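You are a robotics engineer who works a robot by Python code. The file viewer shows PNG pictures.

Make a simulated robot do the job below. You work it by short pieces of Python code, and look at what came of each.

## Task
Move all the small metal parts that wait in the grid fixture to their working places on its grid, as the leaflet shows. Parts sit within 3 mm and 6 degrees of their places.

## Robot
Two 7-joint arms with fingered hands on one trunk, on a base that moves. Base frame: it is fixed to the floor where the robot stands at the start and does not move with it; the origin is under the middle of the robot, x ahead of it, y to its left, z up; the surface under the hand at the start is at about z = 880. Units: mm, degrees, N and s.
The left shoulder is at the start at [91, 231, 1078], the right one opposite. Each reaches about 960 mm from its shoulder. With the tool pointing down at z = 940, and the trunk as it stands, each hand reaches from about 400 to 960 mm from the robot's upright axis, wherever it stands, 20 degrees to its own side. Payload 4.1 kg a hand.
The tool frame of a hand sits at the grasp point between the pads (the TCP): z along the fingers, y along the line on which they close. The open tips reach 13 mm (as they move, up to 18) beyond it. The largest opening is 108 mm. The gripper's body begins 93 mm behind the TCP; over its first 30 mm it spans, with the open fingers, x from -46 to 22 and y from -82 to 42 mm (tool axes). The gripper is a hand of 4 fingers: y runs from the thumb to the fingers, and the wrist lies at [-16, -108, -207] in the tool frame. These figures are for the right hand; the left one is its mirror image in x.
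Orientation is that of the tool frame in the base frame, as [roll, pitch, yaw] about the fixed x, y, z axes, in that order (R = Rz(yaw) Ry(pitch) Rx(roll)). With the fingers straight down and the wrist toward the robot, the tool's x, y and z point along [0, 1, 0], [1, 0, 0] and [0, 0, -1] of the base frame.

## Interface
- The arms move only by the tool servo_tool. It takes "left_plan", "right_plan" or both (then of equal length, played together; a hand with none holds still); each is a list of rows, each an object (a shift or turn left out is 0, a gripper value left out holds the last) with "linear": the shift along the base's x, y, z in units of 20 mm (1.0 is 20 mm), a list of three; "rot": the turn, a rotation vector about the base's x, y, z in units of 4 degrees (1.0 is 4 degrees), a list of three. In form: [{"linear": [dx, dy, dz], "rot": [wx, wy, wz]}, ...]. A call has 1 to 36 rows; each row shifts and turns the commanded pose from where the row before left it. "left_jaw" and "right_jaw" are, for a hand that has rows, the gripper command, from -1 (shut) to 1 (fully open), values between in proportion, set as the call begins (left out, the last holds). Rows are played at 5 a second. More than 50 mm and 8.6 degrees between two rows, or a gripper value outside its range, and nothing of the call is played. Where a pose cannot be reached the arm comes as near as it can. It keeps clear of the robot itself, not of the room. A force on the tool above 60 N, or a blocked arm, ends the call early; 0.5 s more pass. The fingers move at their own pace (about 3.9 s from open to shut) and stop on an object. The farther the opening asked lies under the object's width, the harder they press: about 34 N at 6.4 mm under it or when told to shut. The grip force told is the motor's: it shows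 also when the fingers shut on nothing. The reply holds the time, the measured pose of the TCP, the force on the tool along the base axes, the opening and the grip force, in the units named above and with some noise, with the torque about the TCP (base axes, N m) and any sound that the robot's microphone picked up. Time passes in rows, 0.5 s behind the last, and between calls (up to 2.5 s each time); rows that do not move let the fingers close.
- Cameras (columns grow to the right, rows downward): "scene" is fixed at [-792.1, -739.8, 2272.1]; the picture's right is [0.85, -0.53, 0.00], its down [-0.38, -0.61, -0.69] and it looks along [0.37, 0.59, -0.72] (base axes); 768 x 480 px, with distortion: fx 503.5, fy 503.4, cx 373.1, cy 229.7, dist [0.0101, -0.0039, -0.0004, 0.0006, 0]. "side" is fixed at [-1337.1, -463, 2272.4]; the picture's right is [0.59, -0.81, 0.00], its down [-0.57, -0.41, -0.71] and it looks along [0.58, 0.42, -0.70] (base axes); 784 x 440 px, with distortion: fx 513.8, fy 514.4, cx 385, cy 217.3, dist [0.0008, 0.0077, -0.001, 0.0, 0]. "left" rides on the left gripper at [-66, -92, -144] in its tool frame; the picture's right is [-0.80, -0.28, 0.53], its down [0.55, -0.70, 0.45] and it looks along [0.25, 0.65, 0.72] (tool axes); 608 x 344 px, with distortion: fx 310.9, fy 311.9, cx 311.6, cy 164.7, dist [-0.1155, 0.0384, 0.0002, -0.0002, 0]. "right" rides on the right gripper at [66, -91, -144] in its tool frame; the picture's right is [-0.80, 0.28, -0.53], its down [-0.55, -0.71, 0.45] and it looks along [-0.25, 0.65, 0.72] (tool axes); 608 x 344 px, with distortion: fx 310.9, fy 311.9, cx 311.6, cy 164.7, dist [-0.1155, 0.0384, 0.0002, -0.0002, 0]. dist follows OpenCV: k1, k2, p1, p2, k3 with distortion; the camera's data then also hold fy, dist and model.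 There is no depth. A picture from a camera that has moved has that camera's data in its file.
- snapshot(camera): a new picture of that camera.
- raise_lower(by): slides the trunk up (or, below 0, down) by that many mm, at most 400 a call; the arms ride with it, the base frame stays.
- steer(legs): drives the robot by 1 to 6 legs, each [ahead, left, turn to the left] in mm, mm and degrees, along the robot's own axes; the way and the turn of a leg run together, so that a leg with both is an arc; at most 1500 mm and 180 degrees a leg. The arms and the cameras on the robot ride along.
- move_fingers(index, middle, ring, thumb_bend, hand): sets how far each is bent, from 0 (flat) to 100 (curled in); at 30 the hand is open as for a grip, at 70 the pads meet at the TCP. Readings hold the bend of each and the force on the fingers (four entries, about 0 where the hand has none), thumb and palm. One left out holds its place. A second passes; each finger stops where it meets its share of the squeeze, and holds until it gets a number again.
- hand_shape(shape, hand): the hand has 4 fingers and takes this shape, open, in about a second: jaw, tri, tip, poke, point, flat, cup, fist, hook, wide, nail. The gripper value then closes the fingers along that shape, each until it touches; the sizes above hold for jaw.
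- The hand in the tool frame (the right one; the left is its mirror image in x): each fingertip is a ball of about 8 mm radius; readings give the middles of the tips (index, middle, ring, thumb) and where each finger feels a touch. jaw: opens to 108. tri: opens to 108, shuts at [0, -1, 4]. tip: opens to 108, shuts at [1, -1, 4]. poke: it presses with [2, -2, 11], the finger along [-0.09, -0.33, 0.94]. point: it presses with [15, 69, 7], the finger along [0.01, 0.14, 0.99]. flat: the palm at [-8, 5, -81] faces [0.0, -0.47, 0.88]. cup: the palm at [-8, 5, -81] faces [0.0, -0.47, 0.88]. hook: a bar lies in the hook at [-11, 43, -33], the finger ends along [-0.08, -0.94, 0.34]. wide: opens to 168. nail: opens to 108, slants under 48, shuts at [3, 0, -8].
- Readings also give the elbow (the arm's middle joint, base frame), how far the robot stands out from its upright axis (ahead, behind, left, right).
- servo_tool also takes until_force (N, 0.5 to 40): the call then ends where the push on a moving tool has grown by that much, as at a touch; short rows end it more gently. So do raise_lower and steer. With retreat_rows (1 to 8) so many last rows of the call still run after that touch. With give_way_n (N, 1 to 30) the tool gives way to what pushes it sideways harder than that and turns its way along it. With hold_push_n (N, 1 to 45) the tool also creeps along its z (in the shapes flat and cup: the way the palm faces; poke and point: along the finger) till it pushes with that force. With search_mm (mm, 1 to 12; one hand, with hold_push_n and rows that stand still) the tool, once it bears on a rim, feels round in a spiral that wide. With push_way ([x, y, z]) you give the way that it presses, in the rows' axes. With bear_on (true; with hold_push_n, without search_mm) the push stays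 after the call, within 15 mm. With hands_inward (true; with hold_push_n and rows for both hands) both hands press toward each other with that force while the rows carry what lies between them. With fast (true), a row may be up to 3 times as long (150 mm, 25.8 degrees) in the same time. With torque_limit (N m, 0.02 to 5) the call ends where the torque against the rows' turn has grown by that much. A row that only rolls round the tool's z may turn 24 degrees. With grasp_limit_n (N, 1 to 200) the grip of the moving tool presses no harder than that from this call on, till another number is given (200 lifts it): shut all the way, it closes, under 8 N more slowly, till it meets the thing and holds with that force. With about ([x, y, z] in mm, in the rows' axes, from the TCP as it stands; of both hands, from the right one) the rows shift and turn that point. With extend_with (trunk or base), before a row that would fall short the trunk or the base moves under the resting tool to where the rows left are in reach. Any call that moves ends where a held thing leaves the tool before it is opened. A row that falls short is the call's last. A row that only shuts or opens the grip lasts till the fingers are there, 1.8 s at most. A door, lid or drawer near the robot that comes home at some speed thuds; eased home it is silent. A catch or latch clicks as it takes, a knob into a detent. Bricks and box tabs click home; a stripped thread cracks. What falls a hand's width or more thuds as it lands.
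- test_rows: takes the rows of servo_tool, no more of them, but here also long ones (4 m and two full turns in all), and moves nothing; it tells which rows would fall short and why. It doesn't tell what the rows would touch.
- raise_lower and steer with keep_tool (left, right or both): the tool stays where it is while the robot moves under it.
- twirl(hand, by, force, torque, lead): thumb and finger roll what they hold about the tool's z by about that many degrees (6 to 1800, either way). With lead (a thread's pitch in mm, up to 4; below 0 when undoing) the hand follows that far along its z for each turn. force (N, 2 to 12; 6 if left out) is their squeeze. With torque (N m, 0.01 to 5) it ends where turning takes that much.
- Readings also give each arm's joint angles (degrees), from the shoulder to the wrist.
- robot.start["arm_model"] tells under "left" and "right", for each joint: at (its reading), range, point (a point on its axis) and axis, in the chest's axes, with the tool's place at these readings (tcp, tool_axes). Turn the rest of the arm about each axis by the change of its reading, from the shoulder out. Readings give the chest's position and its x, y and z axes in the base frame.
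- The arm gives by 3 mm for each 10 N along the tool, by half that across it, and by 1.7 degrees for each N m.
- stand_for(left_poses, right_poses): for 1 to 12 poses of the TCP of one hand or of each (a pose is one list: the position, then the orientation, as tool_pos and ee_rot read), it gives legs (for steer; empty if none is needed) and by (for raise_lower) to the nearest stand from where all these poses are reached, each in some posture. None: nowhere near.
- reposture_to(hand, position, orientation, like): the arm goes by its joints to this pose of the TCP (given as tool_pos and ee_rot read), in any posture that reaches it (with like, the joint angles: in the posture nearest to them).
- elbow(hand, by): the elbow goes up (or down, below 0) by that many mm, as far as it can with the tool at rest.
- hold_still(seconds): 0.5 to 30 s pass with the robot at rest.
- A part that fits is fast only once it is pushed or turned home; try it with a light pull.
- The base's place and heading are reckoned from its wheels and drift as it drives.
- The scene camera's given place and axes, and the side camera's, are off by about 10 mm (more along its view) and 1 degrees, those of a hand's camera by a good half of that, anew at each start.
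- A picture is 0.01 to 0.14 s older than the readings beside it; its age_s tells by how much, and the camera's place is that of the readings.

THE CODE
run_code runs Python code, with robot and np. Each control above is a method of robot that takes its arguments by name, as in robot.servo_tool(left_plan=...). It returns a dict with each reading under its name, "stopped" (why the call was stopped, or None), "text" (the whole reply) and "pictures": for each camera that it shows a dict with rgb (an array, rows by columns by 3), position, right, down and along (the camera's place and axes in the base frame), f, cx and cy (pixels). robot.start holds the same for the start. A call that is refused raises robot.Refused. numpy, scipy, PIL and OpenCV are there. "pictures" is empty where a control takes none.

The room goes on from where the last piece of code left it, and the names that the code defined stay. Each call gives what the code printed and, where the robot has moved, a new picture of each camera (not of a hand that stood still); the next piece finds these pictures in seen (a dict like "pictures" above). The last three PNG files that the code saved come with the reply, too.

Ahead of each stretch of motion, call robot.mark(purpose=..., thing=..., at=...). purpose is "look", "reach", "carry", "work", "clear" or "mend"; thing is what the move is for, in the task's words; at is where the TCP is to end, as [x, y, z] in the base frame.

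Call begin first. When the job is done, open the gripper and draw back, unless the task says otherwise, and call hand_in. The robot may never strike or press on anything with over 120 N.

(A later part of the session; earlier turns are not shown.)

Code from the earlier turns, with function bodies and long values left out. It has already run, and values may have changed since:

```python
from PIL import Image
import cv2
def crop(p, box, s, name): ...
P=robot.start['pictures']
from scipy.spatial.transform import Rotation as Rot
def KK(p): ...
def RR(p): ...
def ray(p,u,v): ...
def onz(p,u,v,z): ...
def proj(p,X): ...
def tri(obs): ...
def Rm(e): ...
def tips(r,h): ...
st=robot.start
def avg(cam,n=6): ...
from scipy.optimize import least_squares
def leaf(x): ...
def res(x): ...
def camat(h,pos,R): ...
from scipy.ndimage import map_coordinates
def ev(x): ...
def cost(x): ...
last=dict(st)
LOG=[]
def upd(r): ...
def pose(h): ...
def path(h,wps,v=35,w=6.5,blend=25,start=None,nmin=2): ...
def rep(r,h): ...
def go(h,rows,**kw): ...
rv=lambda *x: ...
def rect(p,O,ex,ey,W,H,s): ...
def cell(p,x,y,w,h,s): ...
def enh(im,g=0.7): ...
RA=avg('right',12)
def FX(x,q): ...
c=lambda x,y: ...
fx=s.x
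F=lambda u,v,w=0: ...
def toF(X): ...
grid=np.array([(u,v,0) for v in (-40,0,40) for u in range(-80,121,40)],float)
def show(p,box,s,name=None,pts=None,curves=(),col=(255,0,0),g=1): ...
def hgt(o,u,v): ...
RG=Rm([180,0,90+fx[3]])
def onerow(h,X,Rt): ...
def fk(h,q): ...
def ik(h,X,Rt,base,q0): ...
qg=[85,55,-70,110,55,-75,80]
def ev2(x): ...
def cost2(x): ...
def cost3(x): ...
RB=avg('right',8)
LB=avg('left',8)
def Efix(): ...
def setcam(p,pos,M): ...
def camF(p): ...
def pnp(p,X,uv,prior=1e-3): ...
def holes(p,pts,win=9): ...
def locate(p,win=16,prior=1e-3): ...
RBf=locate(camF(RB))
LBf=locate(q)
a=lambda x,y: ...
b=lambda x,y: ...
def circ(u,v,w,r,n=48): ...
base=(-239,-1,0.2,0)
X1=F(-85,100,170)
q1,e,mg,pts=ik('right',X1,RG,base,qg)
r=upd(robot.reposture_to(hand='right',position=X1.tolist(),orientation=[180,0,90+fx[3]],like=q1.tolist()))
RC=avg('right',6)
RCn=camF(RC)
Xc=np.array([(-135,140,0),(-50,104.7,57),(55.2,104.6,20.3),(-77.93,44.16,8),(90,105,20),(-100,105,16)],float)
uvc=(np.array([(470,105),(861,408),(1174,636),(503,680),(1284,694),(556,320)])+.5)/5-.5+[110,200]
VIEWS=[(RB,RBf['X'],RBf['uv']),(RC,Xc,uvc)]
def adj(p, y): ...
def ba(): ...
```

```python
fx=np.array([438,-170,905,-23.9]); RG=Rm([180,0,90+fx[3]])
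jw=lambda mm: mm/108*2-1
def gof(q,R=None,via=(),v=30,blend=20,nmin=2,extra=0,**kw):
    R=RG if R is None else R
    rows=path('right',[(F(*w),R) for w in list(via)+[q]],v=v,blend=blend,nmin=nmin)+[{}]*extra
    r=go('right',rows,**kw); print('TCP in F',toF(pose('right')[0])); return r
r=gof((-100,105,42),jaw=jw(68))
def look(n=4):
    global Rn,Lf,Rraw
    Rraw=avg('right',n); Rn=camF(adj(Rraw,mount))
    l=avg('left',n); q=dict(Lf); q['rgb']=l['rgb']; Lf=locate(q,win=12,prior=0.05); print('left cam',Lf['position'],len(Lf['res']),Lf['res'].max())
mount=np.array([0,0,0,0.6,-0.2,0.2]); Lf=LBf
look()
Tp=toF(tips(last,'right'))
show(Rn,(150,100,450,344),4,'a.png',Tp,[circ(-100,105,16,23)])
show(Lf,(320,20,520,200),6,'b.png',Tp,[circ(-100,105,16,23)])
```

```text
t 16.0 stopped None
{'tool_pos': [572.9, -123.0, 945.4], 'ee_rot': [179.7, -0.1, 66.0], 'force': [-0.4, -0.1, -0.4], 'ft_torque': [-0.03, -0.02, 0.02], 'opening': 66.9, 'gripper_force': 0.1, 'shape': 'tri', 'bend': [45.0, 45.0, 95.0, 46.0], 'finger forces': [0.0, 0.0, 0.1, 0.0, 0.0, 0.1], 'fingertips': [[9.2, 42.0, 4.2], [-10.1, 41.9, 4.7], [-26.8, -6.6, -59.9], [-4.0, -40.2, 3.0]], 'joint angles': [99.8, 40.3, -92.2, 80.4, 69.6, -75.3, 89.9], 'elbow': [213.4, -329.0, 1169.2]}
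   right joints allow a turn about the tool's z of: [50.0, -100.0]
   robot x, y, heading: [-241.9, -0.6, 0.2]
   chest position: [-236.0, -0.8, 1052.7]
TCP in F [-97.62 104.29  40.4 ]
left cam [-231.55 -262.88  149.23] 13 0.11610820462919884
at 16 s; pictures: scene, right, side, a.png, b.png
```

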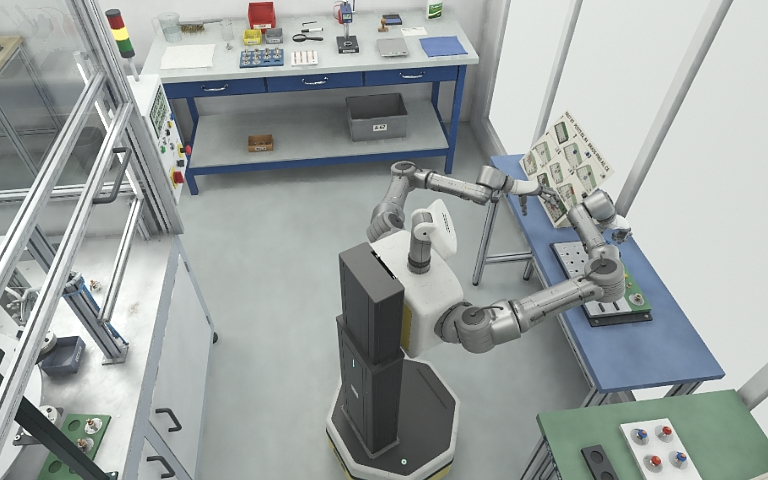

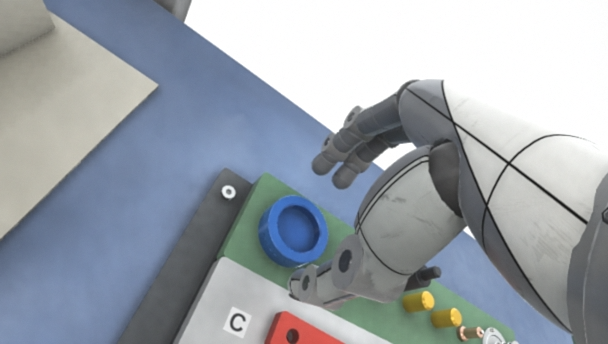

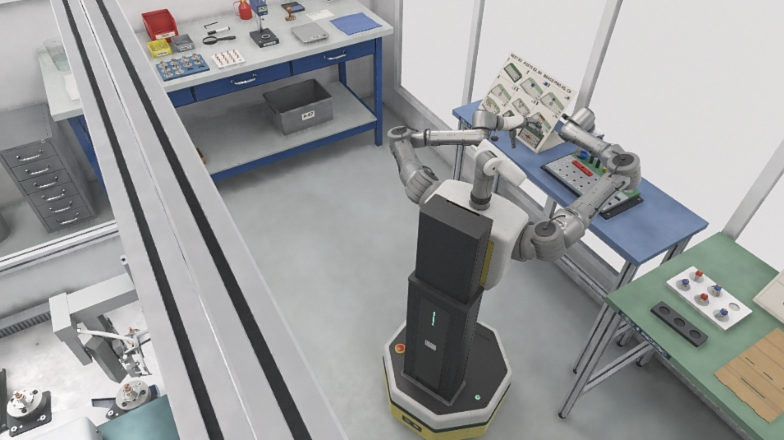

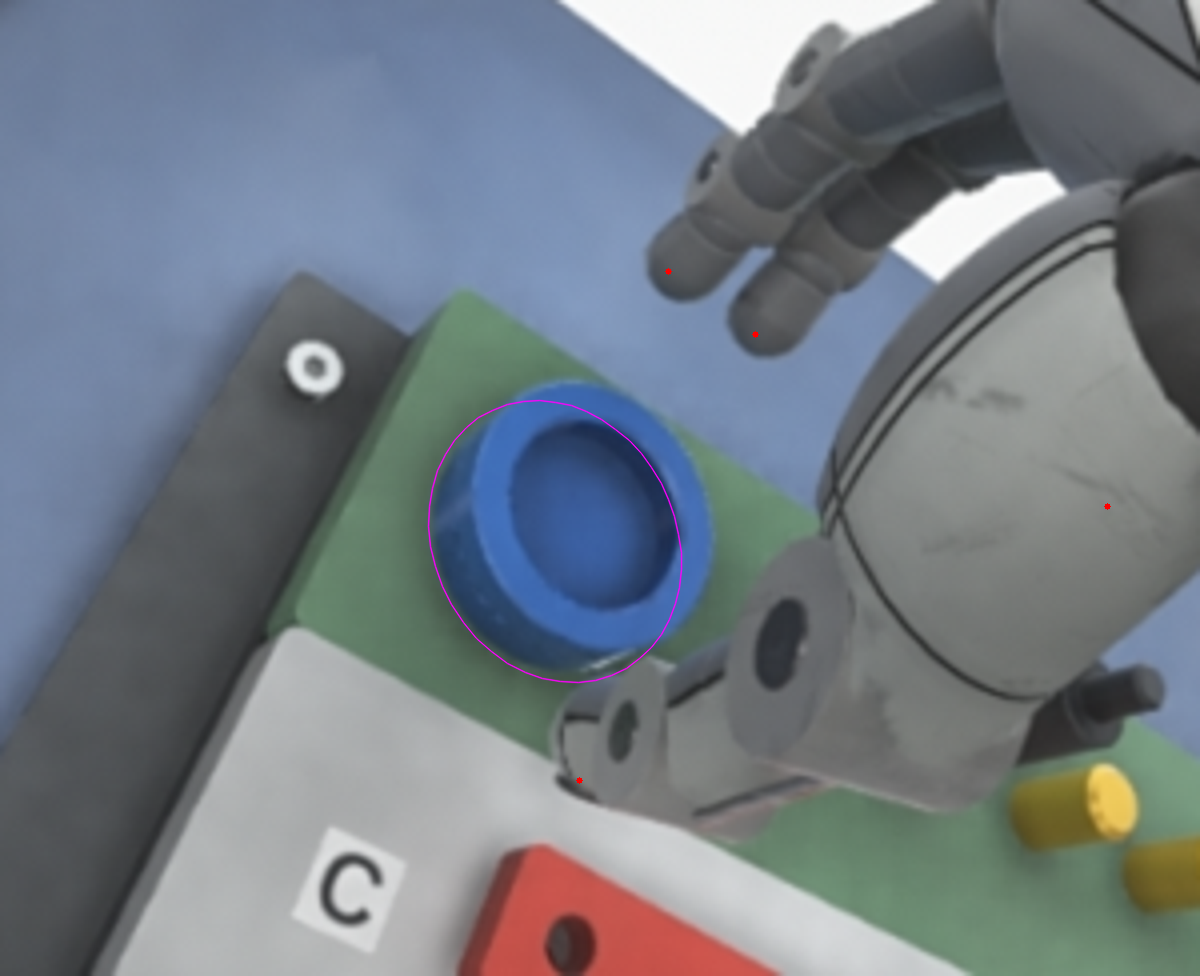

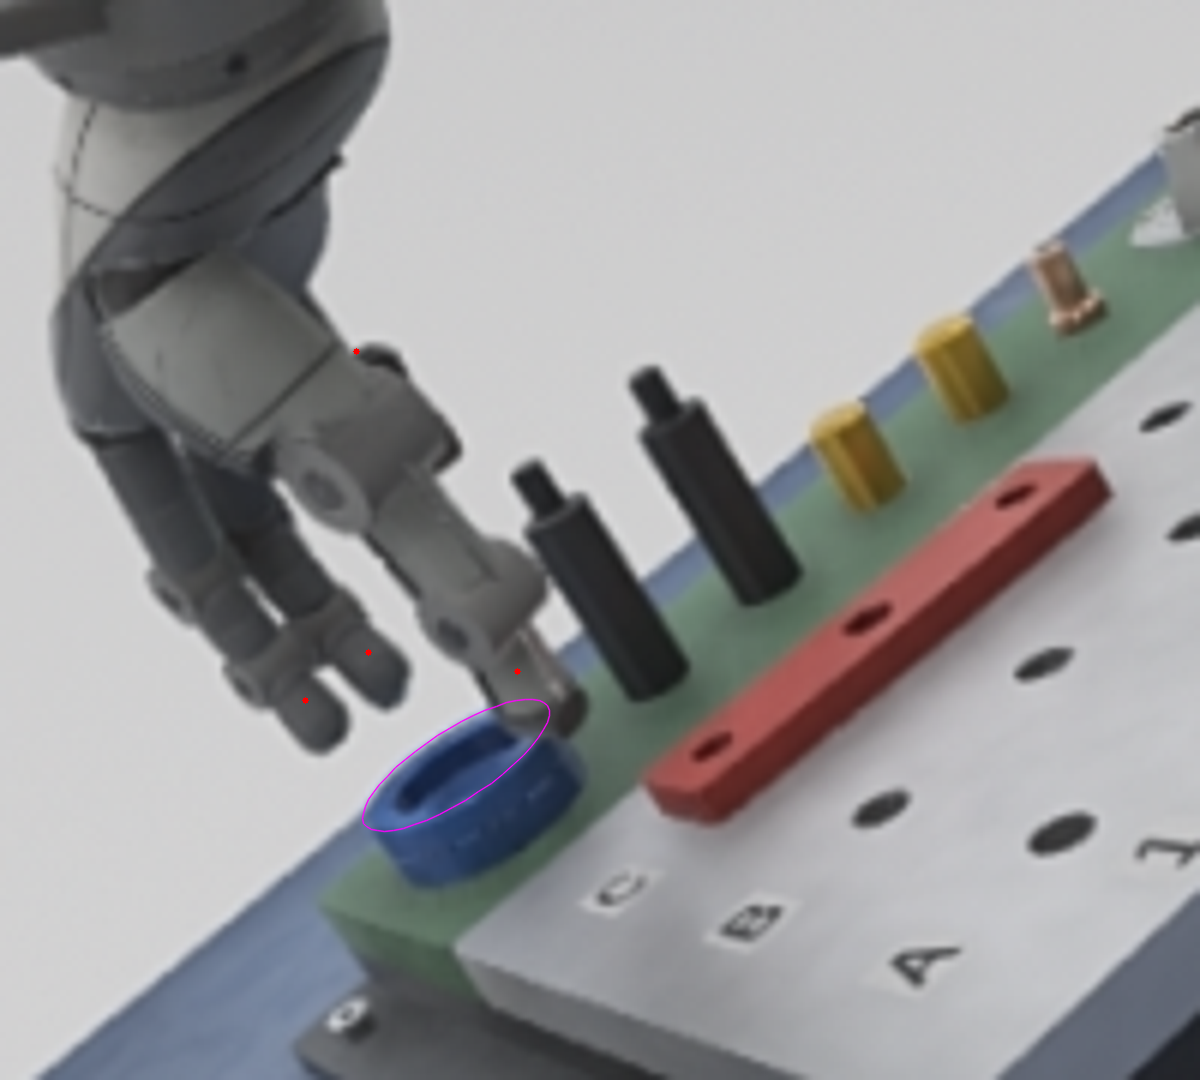

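```python
def px(box,s,pts): return (np.array(pts,float)+.5)/s-.5+np.array(box[:2])
RCf=pnp(camF(RC),Xc,uvc)
scr=tri([(RCf,*px((110,200),5,(344,178))),(LBf,*px((358,0),5,(95,948)))]); print(scr)
labC=tri([(RCf,*px((110,200),5,(323,631))),(RBf,*px((0,0),5,(433,48)))]); print(labC)
Xd=np.array([(-135,140,0),(-100,105,16),(-14.8,104.8,57),(20.2,104.8,20.3),(-77.93,44.16,8),scr[0],labC[0]])
uvd=px((150,100),4,[(466,288),(594,511),(1146,688),(1112,802),(570,944),(315,367),(350,889)])
Rf=pnp(Rn,Xd,uvd); print(Rf['res'],Rf['position'],Rn['position'])
for k,pa,pb,i in [('index',(683,264),(321,724),0),('middle',(766,319),(384,679),1),('thumb',(590,735),(555,706),3)]:
    X=tri([(Rf,*px((150,100),4,pa)),(Lf,*px((320,20),6,pb))]); print(k,X,Tp[i],X[0]-Tp[i])
VIEWS.append((Rraw,Xd,uvd)); x=ba()
```

```text
(array([-147.99,  119.29,  -18.59]), [0.4, 0.4])
(array([-109.8 ,   39.88,    0.26]), [0.3, 0.3])
[2.07 0.95 0.18 0.11 0.54 1.23 0.06] [-168.89    5.64  186.67] [-163.97   12.11  184.5 ]
index (array([-105.61,  150.09,   28.39]), [0.0, 0.0]) [-106.76  146.33   36.44] [ 1.15  3.76 -8.05]
middle (array([-85.71, 152.08,  26.64]), [0.1, 0.1]) [-87.46 146.2   35.9 ] [ 1.75  5.89 -9.26]
thumb (array([-91.4 ,  67.18,  25.15]), [1.6, 1.6]) [-93.7   64.1   37.18] [  2.3    3.08 -12.03]
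[ 433.67 -171.7   903.49  -24.05   -3.93    5.21   -6.63    1.08   -0.38    0.02] 
 [3.65 3.37 5.03 0.24 3.94 4.52 4.01 0.19 0.15 0.19] 53.391495893432236
at 16 s; pictures: none, as the robot has not moved
```

```python
LM={'gc':((-135,140,0),(2,2,.01)),'gc2':((185,140,0),(2,2,.01)),'nest':((-100,105,16),(.4,.4,1)),'p1':((-50,105,57),(.4,.4,.4)),'p2':((-15,105,57),(.4,.4,.4)),'b1':((20,105,20),(.3,.3,.3)),'b2':((55,105,20),(.3,.3,.3)),'cu':((90,105,20),(.5,.5,1)),'h1':((-77.93,44.16,8),(.5,.5,.1)),'scr':((-148,120,-18),(4,4,4)),'C':((-110,40,0.2),(1,.3,.2))}
OB=[(RBf,dict(zip(['gc2','p1','p2','b1','b2','cu','h1','C'],px((0,0),5,[(1183,644),(743,23),(803,103),(839,263),(897,343),(956,422),(498,100),(433,48)]))),True),
 (LBf,dict(zip(['gc','nest','p1','p2','b1','b2','h1','scr'],px((358,0),5,[(68,858),(186,742),(243,494),(342,415),(503,453),(592,379),(398,727),(95,948)]))),True),
 (RCf,dict(zip(['gc','p1','b2','h1','cu','nest','scr','C'],px((110,200),5,[(470,105),(861,408),(1174,636),(503,680),(1284,694),(556,320),(344,178),(323,631)]))),False),
 (Rf,dict(zip(['gc','nest','p2','b1','h1','scr','C'],uvd)),False)]
ks=list(LM)
def f(x):
    Xs=x[:3*len(ks)].reshape(-1,3); r=[((Xs-[LM[k][0] for k in ks])/[LM[k][1] for k in ks]).ravel()]; cams=[]
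    for i,(p,o,hh) in enumerate(OB):
        y=x[3*len(ks)+6*i:][:6]; q=setcam(p,p['position']+y[:3],rv(*y[3:])@RR(p)); cams.append(q)
        r.append(((proj(q,[Xs[ks.index(k)] for k in o])-list(o.values()))/0.3).ravel())
        if hh: r.append(((proj(q,p['X'])-p['uv'])/0.07).ravel())
    f.cams=cams; f.r=r; return np.concatenate(r)
s=least_squares(f,np.r_[np.ravel([LM[k][0] for k in ks]),np.zeros(24)],loss='soft_l1'); f(s.x)
LMX=dict(zip(ks,s.x[:3*len(ks)].reshape(-1,3))); print(LMX); print(f.r[-1]*.3,f.r[-2]*.3); Rf=f.cams[3]; print(Rf['position'],Rn['position'])
for k,pa,pb,i in [('index',(683,264),(321,724),0),('middle',(766,319),(384,679),1),('thumb',(590,735),(555,706),3)]:
    X=tri([(Rf,*px((150,100),4,pa)),(Lf,*px((320,20),6,pb))]); print(k,X,Tp[i],X[0]-Tp[i])
VIEWS=[(RB,RBf['X'],RBf['uv'])]+[(p,np.array([LMX[k] for k in OB[i][1]]),np.array(list(OB[i][1].values()))) for p,i in ((RC,2),(Rraw,3))]; x=ba()
show(Rf,(200,120,520,344),4,'a.png',np.array(list(LMX.values())),[circ(-100,105,16,23),circ(-100,105,16,16),circ(-100,105,0,23),circ(55,105,20,7.5),circ(55,105,0,7.5)])
```

```text
{'gc': array([-133.67,  139.8 ,   -0.  ]), 'gc2': array([184.78, 139.65,  -0.  ]), 'nest': array([-100.12,  104.99,   15.23]), 'p1': array([-50.06, 104.75,  56.93]), 'p2': array([-14.89, 104.88,  56.72]), 'b1': array([ 20.15, 104.98,  20.27]), 'b2': array([ 55.26, 104.9 ,  20.17]), 'cu': array([ 89.62, 104.69,  19.88]), 'h1': array([-77.63,  44.36,   8.01]), 'scr': array([-147.95,  119.7 ,  -18.61]), 'C': array([-109.64,   39.99,    0.21])}
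[-0.51 -0.25  0.27  0.1   0.13 -0.01 -0.09  0.02 -0.12 -0.06  0.12  0.26  0.01 -0.05] [ 0.37  0.72  0.14 -0.04 -0.18  0.02 -0.27  0.06  0.16 -0.16 -0.08 -0.03 -0.06 -0.19  0.   -0.01]
[-169.05    5.67  185.53] [-163.97   12.11  184.5 ]
index (array([-105.77,  149.43,   28.58]), [0.0, 0.0]) [-106.76  146.33   36.44] [ 0.99  3.11 -7.86]
middle (array([-85.9 , 151.55,  26.8 ]), [0.1, 0.1]) [-87.46 146.2   35.9 ] [ 1.56  5.35 -9.1 ]
thumb (array([-91.43,  67.12,  25.17]), [1.6, 1.6]) [-93.7   64.1   37.18] [  2.27   3.02 -12.01]
[ 433.99 -171.23  904.64  -23.97   -4.24    5.02   -6.74    0.99   -0.44    0.08] 
 [3.64 3.36 5.03 0.24 3.93 4.52 4.01 0.18 0.15 0.19] 19.104793177618046
at 16 s; pictures: a.png
```

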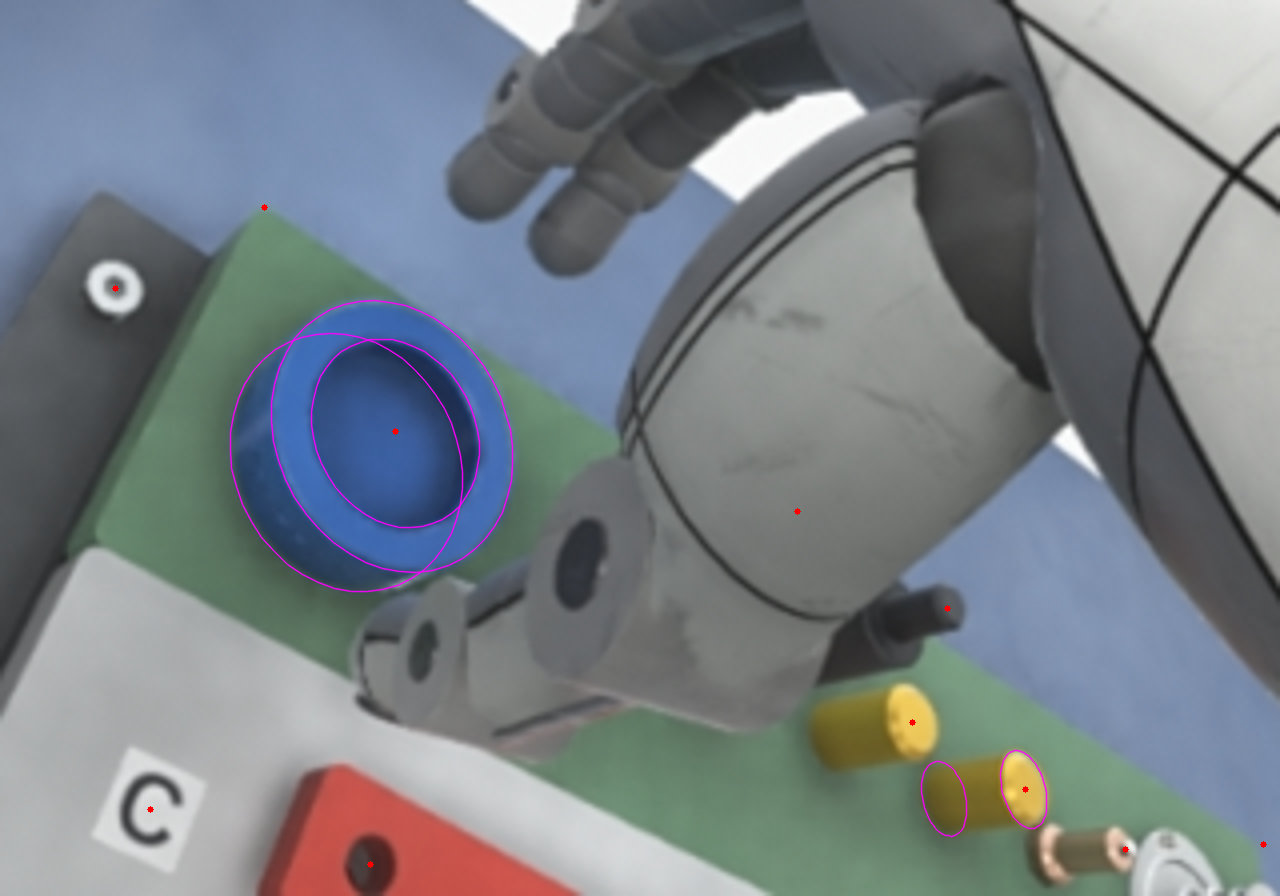

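```python
for r_ in LOG: print(r_['t'],r_['left_tool_pos'],r_['left_ee_rot'],r_['pictures'].get('left',{}).get('position'),'|',r_['right_tool_pos'],r_['pictures'].get('right',{}).get('position'))
print(robot.snapshot(camera='left')['pictures']['left']['position'],LB['position'])
for r_,p in ((st,P['right']),(LOG[0],RA),(LOG[2],RB),(LOG[4],RC),(LOG[5],Rraw)):
    M=Rot.from_matrix(RR(p)).as_matrix(); print(M@(np.array(r_['right_tool_pos'])-p['position']),Rot.from_matrix(M@Rm(r_['right_ee_rot'])).as_rotvec(degrees=True))
fx=np.r_[F(-1.5,-3.8,7),-23.9]; print(fx,toF(pose('right')[0]))
```

```text
4.3 [513.5, 290.4, 1060.3] [165.4, 23.8, 78.7] None | [479.6, -463.1, 1187.6] None
6.5 [270.4, 289.2, 1060.1] [165.3, 23.8, 78.7] None | [237.4, -461.8, 1188.6] None
9.6 [441.1, 90.9, 990.4] [144.9, 0.2, 46.7] None | [240.4, -463.5, 1188.6] None
10.5 [441.3, 91.1, 990.4] [144.9, 0.2, 46.7] None | [240.5, -463.4, 1188.7] None
14.4 [441.5, 92.8, 990.4] [144.9, 0.3, 46.6] None | [572.1, -129.9, 1082.1] None
16.0 [441.6, 92.8, 990.4] [144.9, 0.3, 46.7] None | [572.9, -123.0, 945.4] None
[ 280.2  152.9 1054.6] [ 278.6  151.4 1054.4]
[  2.98  35.3  179.24] [  34.24  -48.18 -141.23]
[  1.5   36.44 180.23] [  34.26  -48.12 -141.34]
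[  3.57  35.69 179.96] [  34.14  -48.07 -141.35]
[  2.14  35.04 179.23] [  34.23  -48.28 -141.34]
[  1.75  36.67 179.77] [  34.37  -48.13 -141.19]
[ 435.13 -167.09  912.    -23.9 ] [-96.12 108.09  33.4 ]
at 16 s; pictures: none, as the robot has not moved
```

```python
r=gof((-101,105,17),via=[(-100.5,105.3,27)],v=12,blend=6,jaw=jw(58))
def predR():
    # camera in fixture frame predicted from its reported pose and the last fit
    p=camF(Rraw); M=RR(p); return setcam(p,p['position']+dpos,dM@M)
def learn():
    global dpos,dM
    p=camF(Rraw); dpos=Rf['position']-p['position']; dM=RR(Rf)@RR(p).T
learn()
def look(n=4):
    global Rf,Lf,Rraw,Tp
    Rraw=avg('right',n); Rf=predR()
    l=avg('left',n); q=dict(Lf); q['rgb']=l['rgb']; Lf=locate(q,win=12,prior=0.1); print('left cam',Lf['position'],len(Lf['res']),Lf['res'].max())
    Tp=toF(tips(last,'right'))
def up(p,c,half,name=None,N=900,pts=None,curves=(),g=1):
    # upright virtual view aimed at c (fixture frame), +-half mm
    c=np.array(c,float); z=c-p['position']; z/=np.linalg.norm(z); x=np.cross(z,[0,0,1.]); x/=np.linalg.norm(x); y=np.cross(z,x); s=N/2/half
    O=c-half*x-half*y; im=enh(rect(p,O,x,y,2*half+1e-6,2*half+1e-6,s),g).copy()
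    def f(X):
        d=np.atleast_2d(X)-p['position']; Y=p['position']+d*(((c-p['position'])@z)/(d@z))[:,None]-O; return np.round(np.c_[Y@x,Y@y]*s).astype(np.int32)
    if pts is not None:
        for u,v in f(np.array(pts,float)): cv2.circle(im,(int(u),int(v)),3,(255,0,0),-1)
    for cu in curves: cv2.polylines(im,[f(cu)],False,(255,0,255),1,cv2.LINE_AA)
    if name: Image.fromarray(im).save(name)
    return im,(lambda u,v:(p,*proj(p,O+x*u/s+y*v/s)[0]))
def both(c,half=50,pts=None,curves=(),name='a.png',g=0.85):
    global uR,uL
    i1,uR=up(Rf,c,half,None,750,pts,curves,g); i2,u2=up(Lf,c,half,None,750,pts,curves,g); uL=lambda u,v:u2(u-750,v)
    Image.fromarray(np.hstack([i1,i2])).save(name)
look(); both((-100,105,15),55,Tp,[circ(-100,105,15.5,23),circ(-100,105,0,23)])
```

```text
t 17.1 stopped None
{'tool_pos': [572.2, -115.4, 929.5], 'ee_rot': [-179.8, -0.1, 66.0], 'force': [0.2, -0.9, 0.0], 'ft_torque': [0.02, 0.02, -0.01], 'opening': 56.4, 'gripper_force': 0.0, 'shape': 'tri', 'bend': [49.0, 49.0, 95.0, 48.0], 'finger forces': [0.1, 0.0, 0.1, 0.0, 0.0, 0.0], 'fingertips': [[8.8, 35.6, 4.3], [-9.3, 36.1, 4.6], [-26.3, -8.0, -59.8], [-4.1, -37.0, 2.5]], 'joint angles': [98.7, 39.1, -92.2, 80.2, 68.9, -75.0, 90.8], 'elbow': [216.4, -325.2, 1161.1]}
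   right joints allow a turn about the tool's z of: [50.0, -100.0]
   robot x, y, heading: [-241.9, -0.6, 0.2]
   chest position: [-236.1, -0.8, 1052.7]
TCP in F [-102.79  104.37   17.5 ]
left cam [-231.62 -262.98  149.26] 13 0.12050680462816078
at 17 s; pictures: scene, right, side, a.png
```

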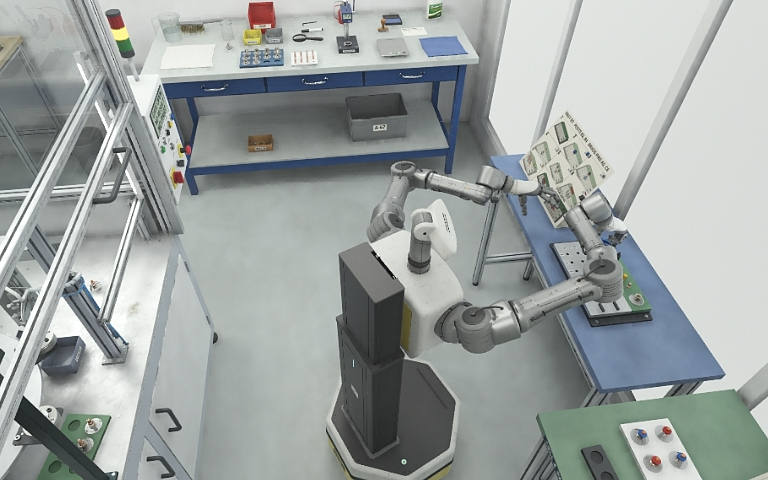

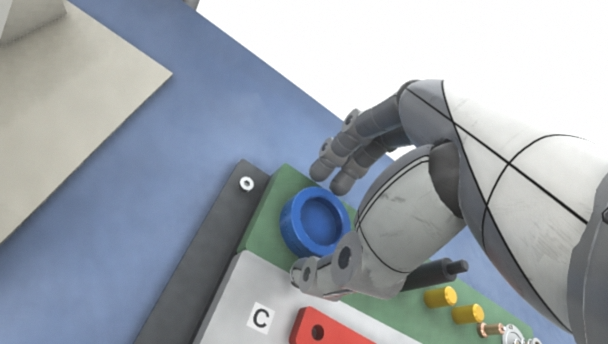

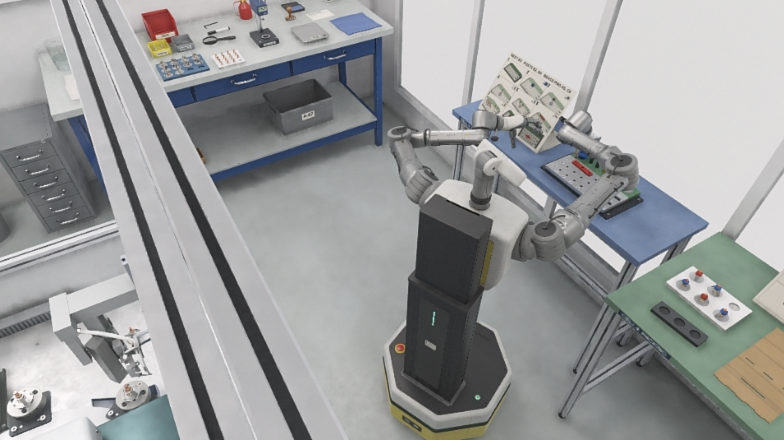

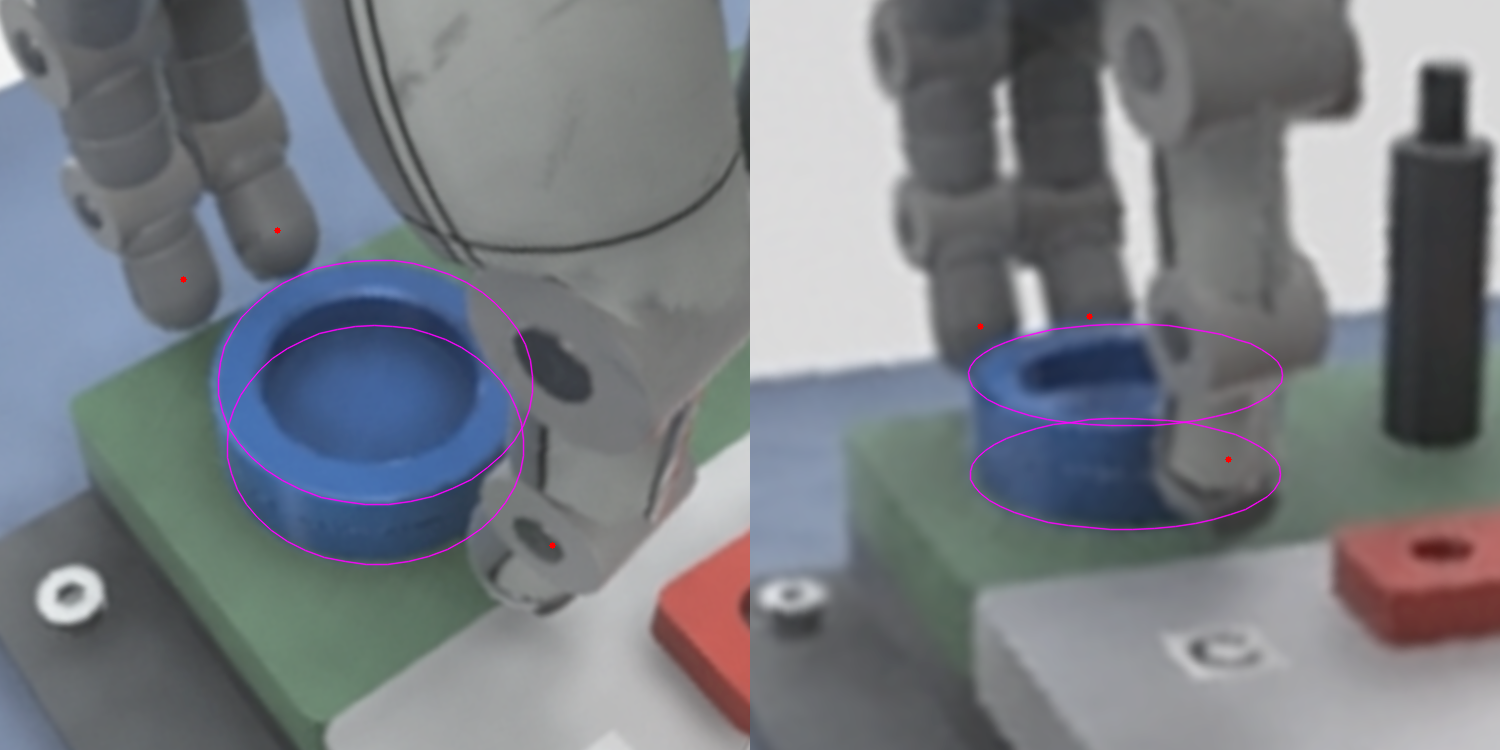

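```python
print(tri([uR(181,285),uL(975,335)]))
cmd=[F(-102.8,105.2,17.7),RG.copy()]
def gof(q,R=None,via=(),v=30,blend=20,nmin=2,extra=0,**kw):
    R=cmd[1] if R is None else R
    wps=[(F(*w[:3]),(w[3] if len(w)>3 else R)) for w in list(via)+[q]]
    rows=path('right',wps,v=v,blend=blend,nmin=nmin,start=tuple(cmd))+[{}]*extra
    r=go('right',rows,**kw); cmd[0]=F(*q); cmd[1]=R
    if r['stopped'] or 'hold_push_n' in kw: cmd[0]=pose('right')[0]
    print('TCP in F',toF(pose('right')[0]),'force F',Efix()@np.array(r['right_force'])); return r
def still(n=1,**kw):
    r=go('right',[{}]*n,**kw)
    if r['stopped'] or 'hold_push_n' in kw: cmd[0]=pose('right')[0]
    print('TCP in F',toF(pose('right')[0]),'force F',Efix()@np.array(r['right_force'])); return r
r=gof((-101,105,15.5),extra=5,jaw=-1,grasp_limit_n=12)
look(); both((-100,105,15),55,Tp,[circ(-100,105,15,23),circ(-100,105,0,23)])
```

```text
(array([-112.11,  140.37,   11.65]), [0.2, 0.2])
t 19.0 stopped None
{'tool_pos': [571.5, -118.3, 927.9], 'ee_rot': [-179.9, -0.2, 66.1], 'force': [0.6, -1.5, 2.0], 'mean force': [0.73, -0.95, 1.39], 'ft_torque': [-0.05, -0.04, 0.01], 'opening': 38.8, 'gripper_force': 12.2, 'shape': 'tri', 'bend': [55.0, 56.0, 100.0, 55.0], 'finger forces': [6.3, 5.7, 0.0, 0.0, 10.8, 0.0], 'fingertips': [[8.9, 27.2, 4.8], [-10.0, 27.2, 3.7], [-26.6, -6.6, -69.1], [-2.4, -27.4, 3.0]], 'touch': [[8.1, 21.6, 5.1], [-9.5, 21.9, 4.6], None, [-0.3, -21.5, 2.4]], 'joint angles': [98.4, 39.5, -92.3, 80.7, 68.5, -74.9, 91.1], 'elbow': [215.2, -325.6, 1161.5]}
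   right joints allow a turn about the tool's z of: [60.0, -100.0]
   robot x, y, heading: [-241.9, -0.6, 0.2]
   chest position: [-236.3, -0.9, 1052.7]
TCP in F [-99.85 104.91  15.9 ] force F [1.13 1.16 2.  ]
left cam [-231.47 -263.06  149.2 ] 13 0.12481983949198223
at 19 s; pictures: scene, right, side, a.png
```

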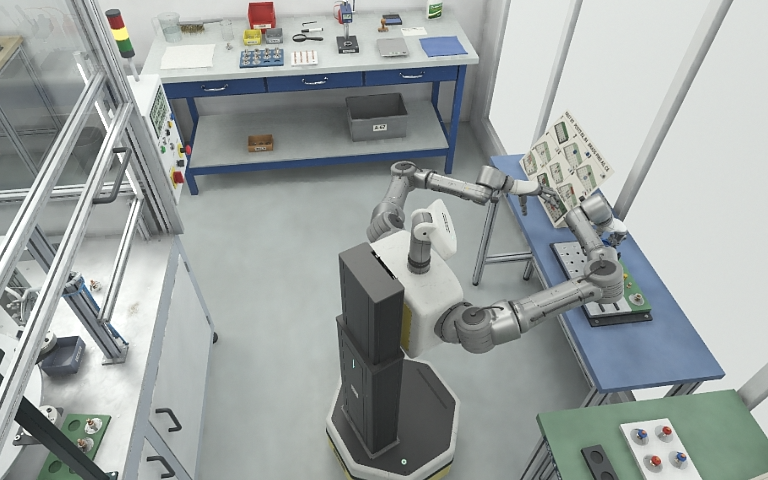

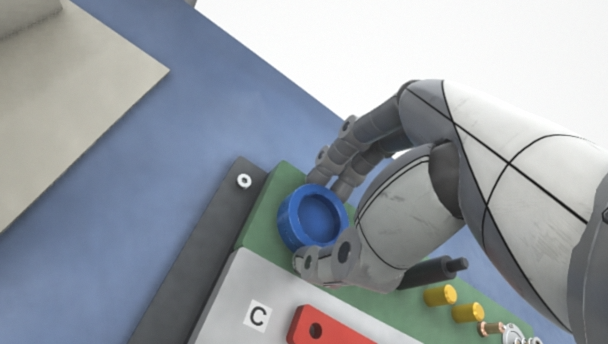

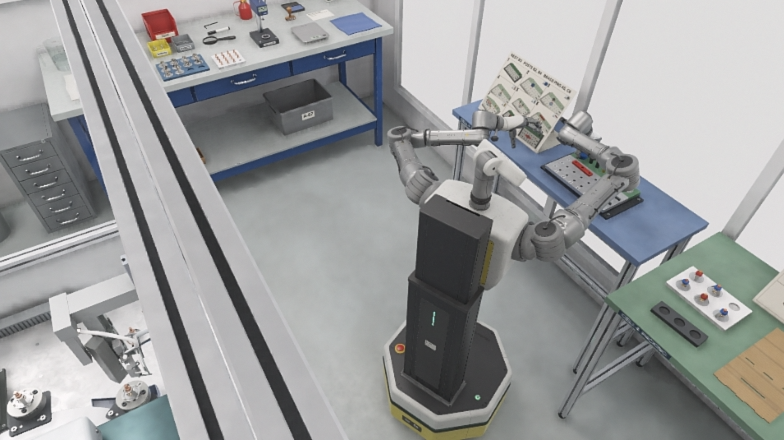

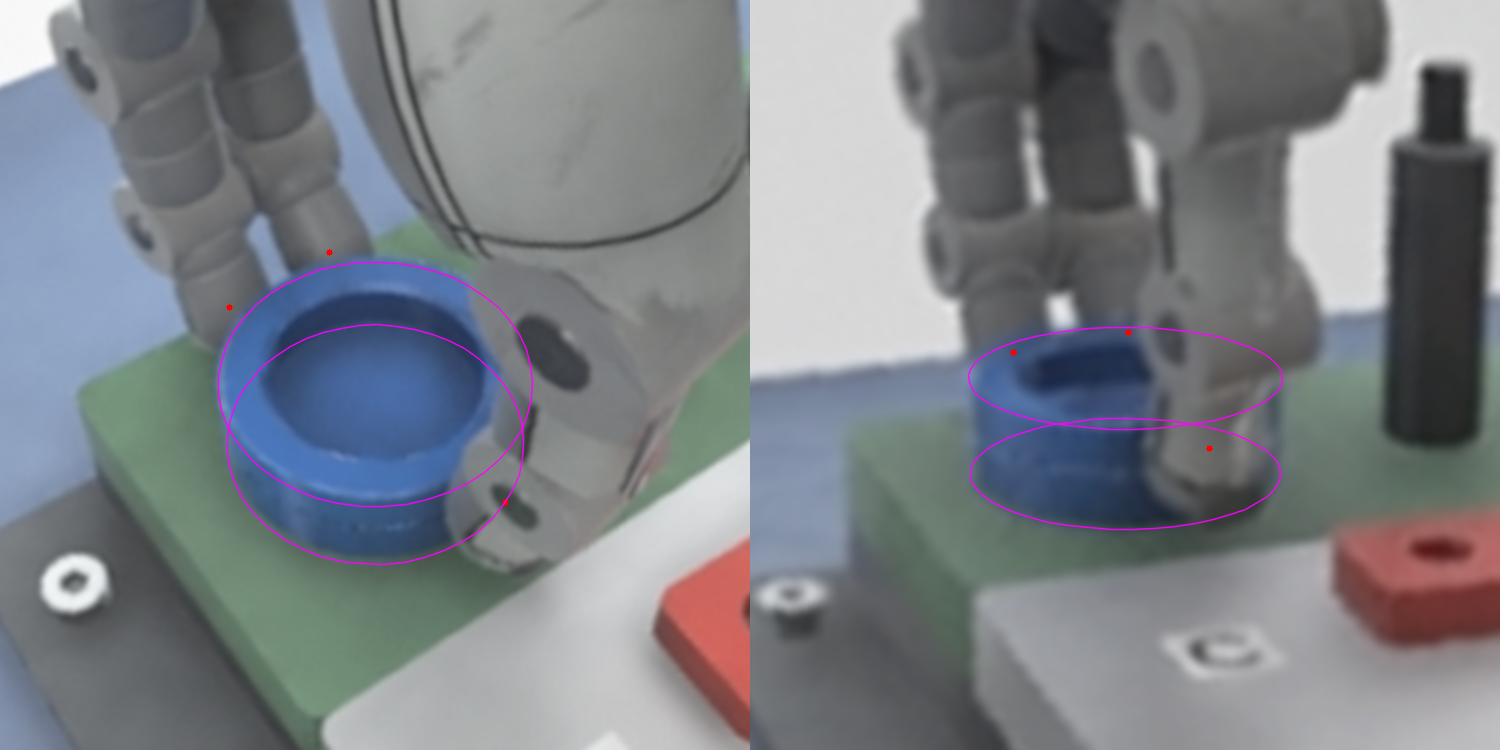

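```python
G_nest=Rraw
robot.mark(purpose='carry',thing='nest',at=F(-1,0,15.5).tolist())
r=gof((-100.7,105,42),v=9)
r=gof((-0.7,0,36),via=[(-100.7,103,50),(-92,45,50),(-20,6,48)],v=24,blend=20)
free=[tuple(g) for g in grid if not(g[1]==40 and g[0]<=0)]
look()
try:
    Rf=locate(Rf,win=12,prior=0.05); print(Rf['res'],Rf['X'],Rf['position'],predR()['position'])
except Exception as e: print(e)
both((0,0,15),45,[(0,0,0)],[circ(0,0,35,23),circ(0,0,20.5,23),circ(0,0,0,4.7)])
```

```text
t 20.5 stopped None
{'tool_pos': [573.0, -117.2, 955.0], 'ee_rot': [-179.8, -0.2, 66.1], 'force': [0.2, -0.1, -0.1], 'ft_torque': [0.0, 0.03, -0.01], 'opening': 37.4, 'gripper_force': 11.9, 'shape': 'tri', 'bend': [55.0, 56.0, 100.0, 56.0], 'finger forces': [5.8, 5.2, 0.1, 0.1, 10.9, 0.0], 'fingertips': [[8.9, 27.2, 4.8], [-10.0, 27.2, 3.7], [-26.9, -3.8, -71.3], [-2.4, -27.4, 3.0]], 'touch': [[8.8, 22.1, 4.8], [-9.0, 21.5, 4.3], None, [-1.4, -21.7, 3.2]], 'joint angles': [100.9, 39.8, -92.2, 79.8, 71.1, -75.7, 89.3], 'elbow': [212.2, -325.4, 1176.1]}
   right joints allow a turn about the tool's z of: [50.0, -100.0]
   robot x, y, heading: [-241.9, -0.6, 0.2]
   chest position: [-236.2, -0.7, 1052.9]
TCP in F [-101.47  105.83   43.  ] force F [ 0.01  0.22 -0.1 ]
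t 22.9 stopped None
{'tool_pos': [435.3, -166.6, 948.4], 'ee_rot': [-179.8, 0.0, 66.0], 'force': [0.0, -0.1, -0.1], 'ft_torque': [0.01, 0.0, 0.02], 'opening': 38.1, 'gripper_force': 12.0, 'shape': 'tri', 'bend': [56.0, 56.0, 100.0, 55.0], 'finger forces': [6.0, 5.0, 0.0, 0.1, 10.9, 0.1], 'fingertips': [[9.2, 26.3, 5.7], [-10.0, 27.2, 3.7], [-26.9, -3.8, -71.3], [-2.4, -27.4, 3.0]], 'touch': [[8.6, 22.0, 4.4], [-9.3, 22.6, 4.1], None, [-0.7, -21.5, 2.9]], 'joint angles': [100.5, 58.4, -91.4, 115.8, 67.2, -82.7, 105.6], 'elbow': [155.6, -433.1, 1199.9]}
   right joints allow a turn about the tool's z of: [120.0, -240.0]
   robot x, y, heading: [-241.9, -0.6, 0.2]
   chest position: [-236.5, -1.1, 1053.2]
TCP in F [-0.51 -0.05 36.4 ] force F [ 0.09  0.04 -0.1 ]
left cam [-231.35 -263.08  149.56] 11 0.12429546735801598
[0.05 0.07 0.13 0.03 0.19 0.07 0.04 0.09] [[-80. -40.   0.]
 [-40. -40.   0.]
 [  0. -40.   0.]
 [ 40. -40.   0.]
 [ 80. -40.   0.]
 [-80.   0.   0.]
 [-40.   0.   0.]
 [120.   0.   0.]] [ -75.01 -103.82  187.34] [ -74.   -102.94  188.13]
at 23 s; pictures: scene, right, side, a.png
```

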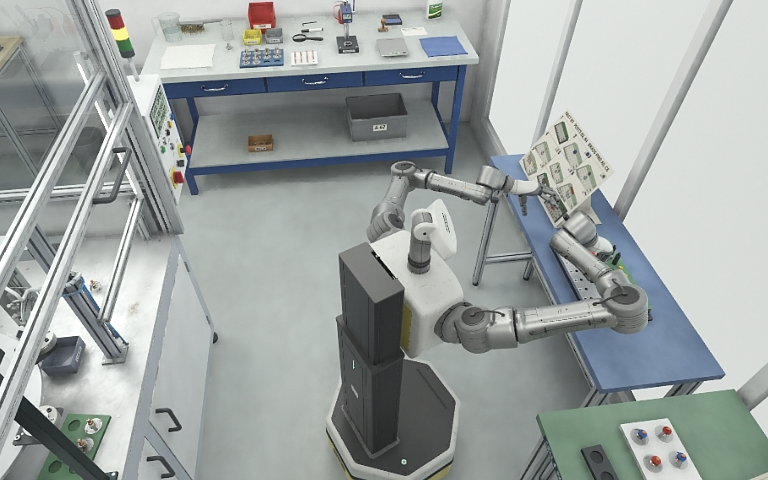

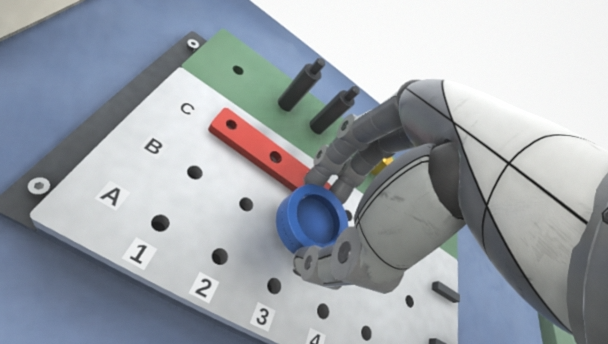

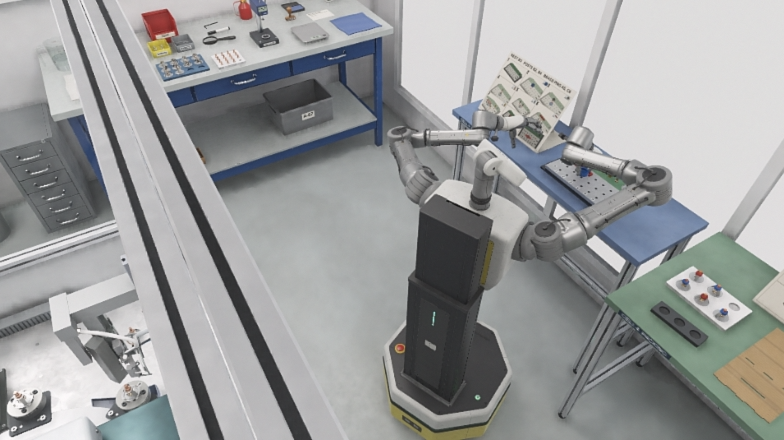

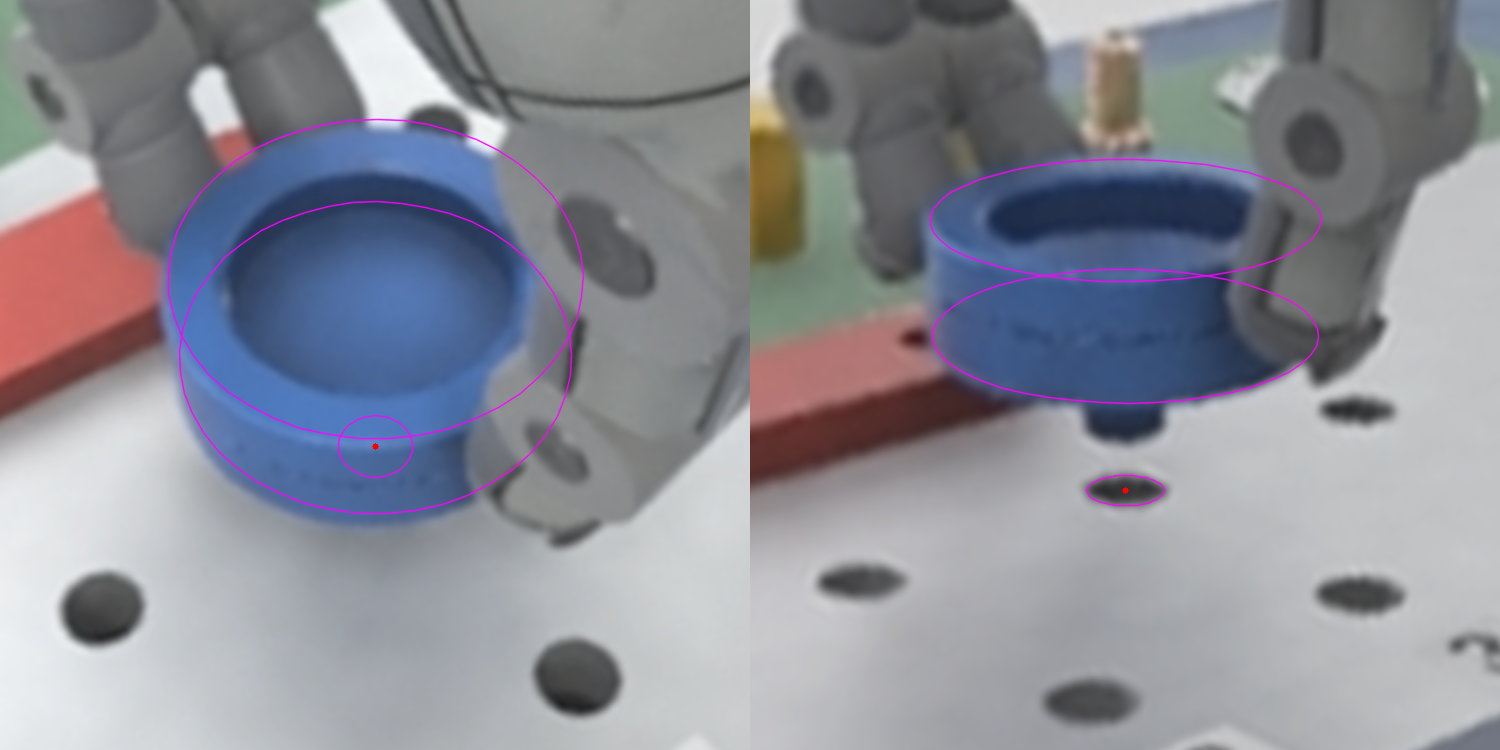

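```python
learn()
def edge_pts(p,C,rng=2.5,thr=6):
    uv=proj(p,C); t=np.gradient(uv,axis=0); t/=np.linalg.norm(t,axis=1)[:,None]; n=np.c_[t[:,1],-t[:,0]]
    ss=np.arange(-rng-.5,rng+.51,.1); Q=uv[:,None]+ss[None,:,None]*n[:,None]
    if 'spl' not in p or p.get('splid') is not p['rgb']:
        from scipy.ndimage import spline_filter
        p['spl']=[spline_filter(p['rgb'][...,k].astype(float)) for k in range(3)]; p['splid']=p['rgb']
    I=np.stack([map_coordinates(p['spl'][k],[Q[...,1],Q[...,0]],order=3,prefilter=False,mode='nearest') for k in range(3)],-1)
    g=np.linalg.norm(I[:,10:]-I[:,:-10],axis=2); j=g.argmax(1); ok=(j>0)&(j<g.shape[1]-1)&(g.max(1)>thr)
    return uv+ss[5:-5][j][:,None]*n,n,ok
def model(p,x,el):
    # el: ('c',r,h,a0,a1) arc, angle 0 = toward camera, 90 = picture right ; ('s',r,h0,h1,side)
    c=np.array(x[:3]); R=rv(x[3],x[4],0); d=R.T@(p['position']-c); e=np.r_[d[:2],0]; L=np.linalg.norm(e); e/=L; s=np.array([-e[1],e[0],0]); Z=np.array([0,0,1.])
    if el[0]=='c':
        t=np.radians(np.linspace(el[3],el[4],max(5,int(abs(el[4]-el[3])/57*el[1]/1.0)))); Q=el[1]*(np.outer(np.cos(t),e)+np.outer(np.sin(t),s))+el[2]*Z
    else:
        h=np.linspace(el[2],el[3],max(4,int(abs(el[3]-el[2])))); Q=el[1]*(el[4]*s+e*el[1]/L)+np.outer(h,Z)
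    return c+Q@R.T
def fit(x0,elsf,sig,half=30,cen=0,draw=True,rng=2.5):
    x=np.array(x0,float); x0=x.copy(); sig=np.array(sig,float)
    for rg in (rng,1.5,1.2):
        E=[edge_pts(p,model(p,x,el),rg) for p,el in elsf(x)]
        def f(y): return np.concatenate([(((proj(p,model(p,y,el))-e[0])*e[1]).sum(1))[e[2]]/0.25 for (p,el),e in zip(elsf(y),E)]+[(y-x0)/sig])
        s=least_squares(f,x,loss='soft_l1',f_scale=.7); x=s.x
    print('fit',x,'+-',np.sqrt(np.diag(np.linalg.inv(s.jac.T@s.jac))),'med',np.median(np.abs(s.fun))*.25)
    if draw:
        Image.fromarray(np.hstack([up(c_,x[:3]+[0,0,cen],half,None,750,None,[model(p,x,el) for p,el in elsf(x) if p is c_],.8)[0] for c_ in (Rf,Lf)])).save('b.png')
    return x
def nest_els(x):
    R_,H,r_=x[5:8]
    return [(Rf,('c',R_,H,150,260)),(Rf,('c',r_,H,100,260)),(Rf,('c',R_,0,-80,20)),(Rf,('c',R_,H,-70,20)),(Lf,('c',r_,H,130,260)),(Lf,('c',R_,0,-80,-20)),(Lf,('c',R_,0,15,45)),(Lf,('s',R_,1,12,-1)),(Lf,('s',x[8],-11,-9,-1)),(Lf,('s',x[8],-11,-9,1))]
x=fit([0,0,20,0,0,23,14.3,16,4.6],nest_els,[3,3,3,1,1,.5,.5,.5,.5],32,3)
```

```text
Traceback (most recent call last):
  File "code32", line 33, in <module>
    x=fit([0,0,20,0,0,23,14.3,16,4.6],nest_els,[3,3,3,1,1,.5,.5,.5,.5],32,3)
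  File "code32", line 25, in fit
    s=least_squares(f,x,loss='soft_l1',f_scale=.7); x=s.x
  File "code32", line 24, in f
    def f(y): return np.concatenate([(((proj(p,model(p,y,el))-e[0])*e[1]).sum(1))[e[2]]/0.25 for (p,el),e in zip(elsf(y),E)]+[(y-x0)/sig])
                                        ~~~~~~~~~~~~~~~~~~~~~^~~~~
ValueError: operands could not be broadcast together with shapes (49,2) (44,2)
at 23 s; pictures: none, as the robot has not moved
```

```python
def model(p,x,el):
    c=np.array(x[:3]); R=rv(x[3],x[4],0); d=R.T@(p['position']-c); e=np.r_[d[:2],0]; L=np.linalg.norm(e); e/=L; s=np.array([-e[1],e[0],0]); Z=np.array([0,0,1.])
    if el[0]=='c':
        t=np.radians(np.linspace(el[3],el[4],max(5,int(abs(el[4]-el[3])/7)))); Q=el[1]*(np.outer(np.cos(t),e)+np.outer(np.sin(t),s))+el[2]*Z
    else:
        h=np.linspace(el[2],el[3],max(4,int(abs(el[3]-el[2])))); Q=el[1]*(el[4]*s+e*el[1]/L)+np.outer(h,Z)
    return c+Q@R.T
x=fit([0,0,20,0,0,23,14.3,16,4.6],nest_els,[3,3,3,1,1,.5,.5,.5,.5],32,3)
```

```text
fit [-1.33 -1.15 20.65 -0.55 -1.16 22.91 14.98 15.74  4.87] +- [0.08 0.09 0.11 0.22 0.25 0.07 0.12 0.08 0.11] med 0.1166242661172829
at 23 s; pictures: b.png
```

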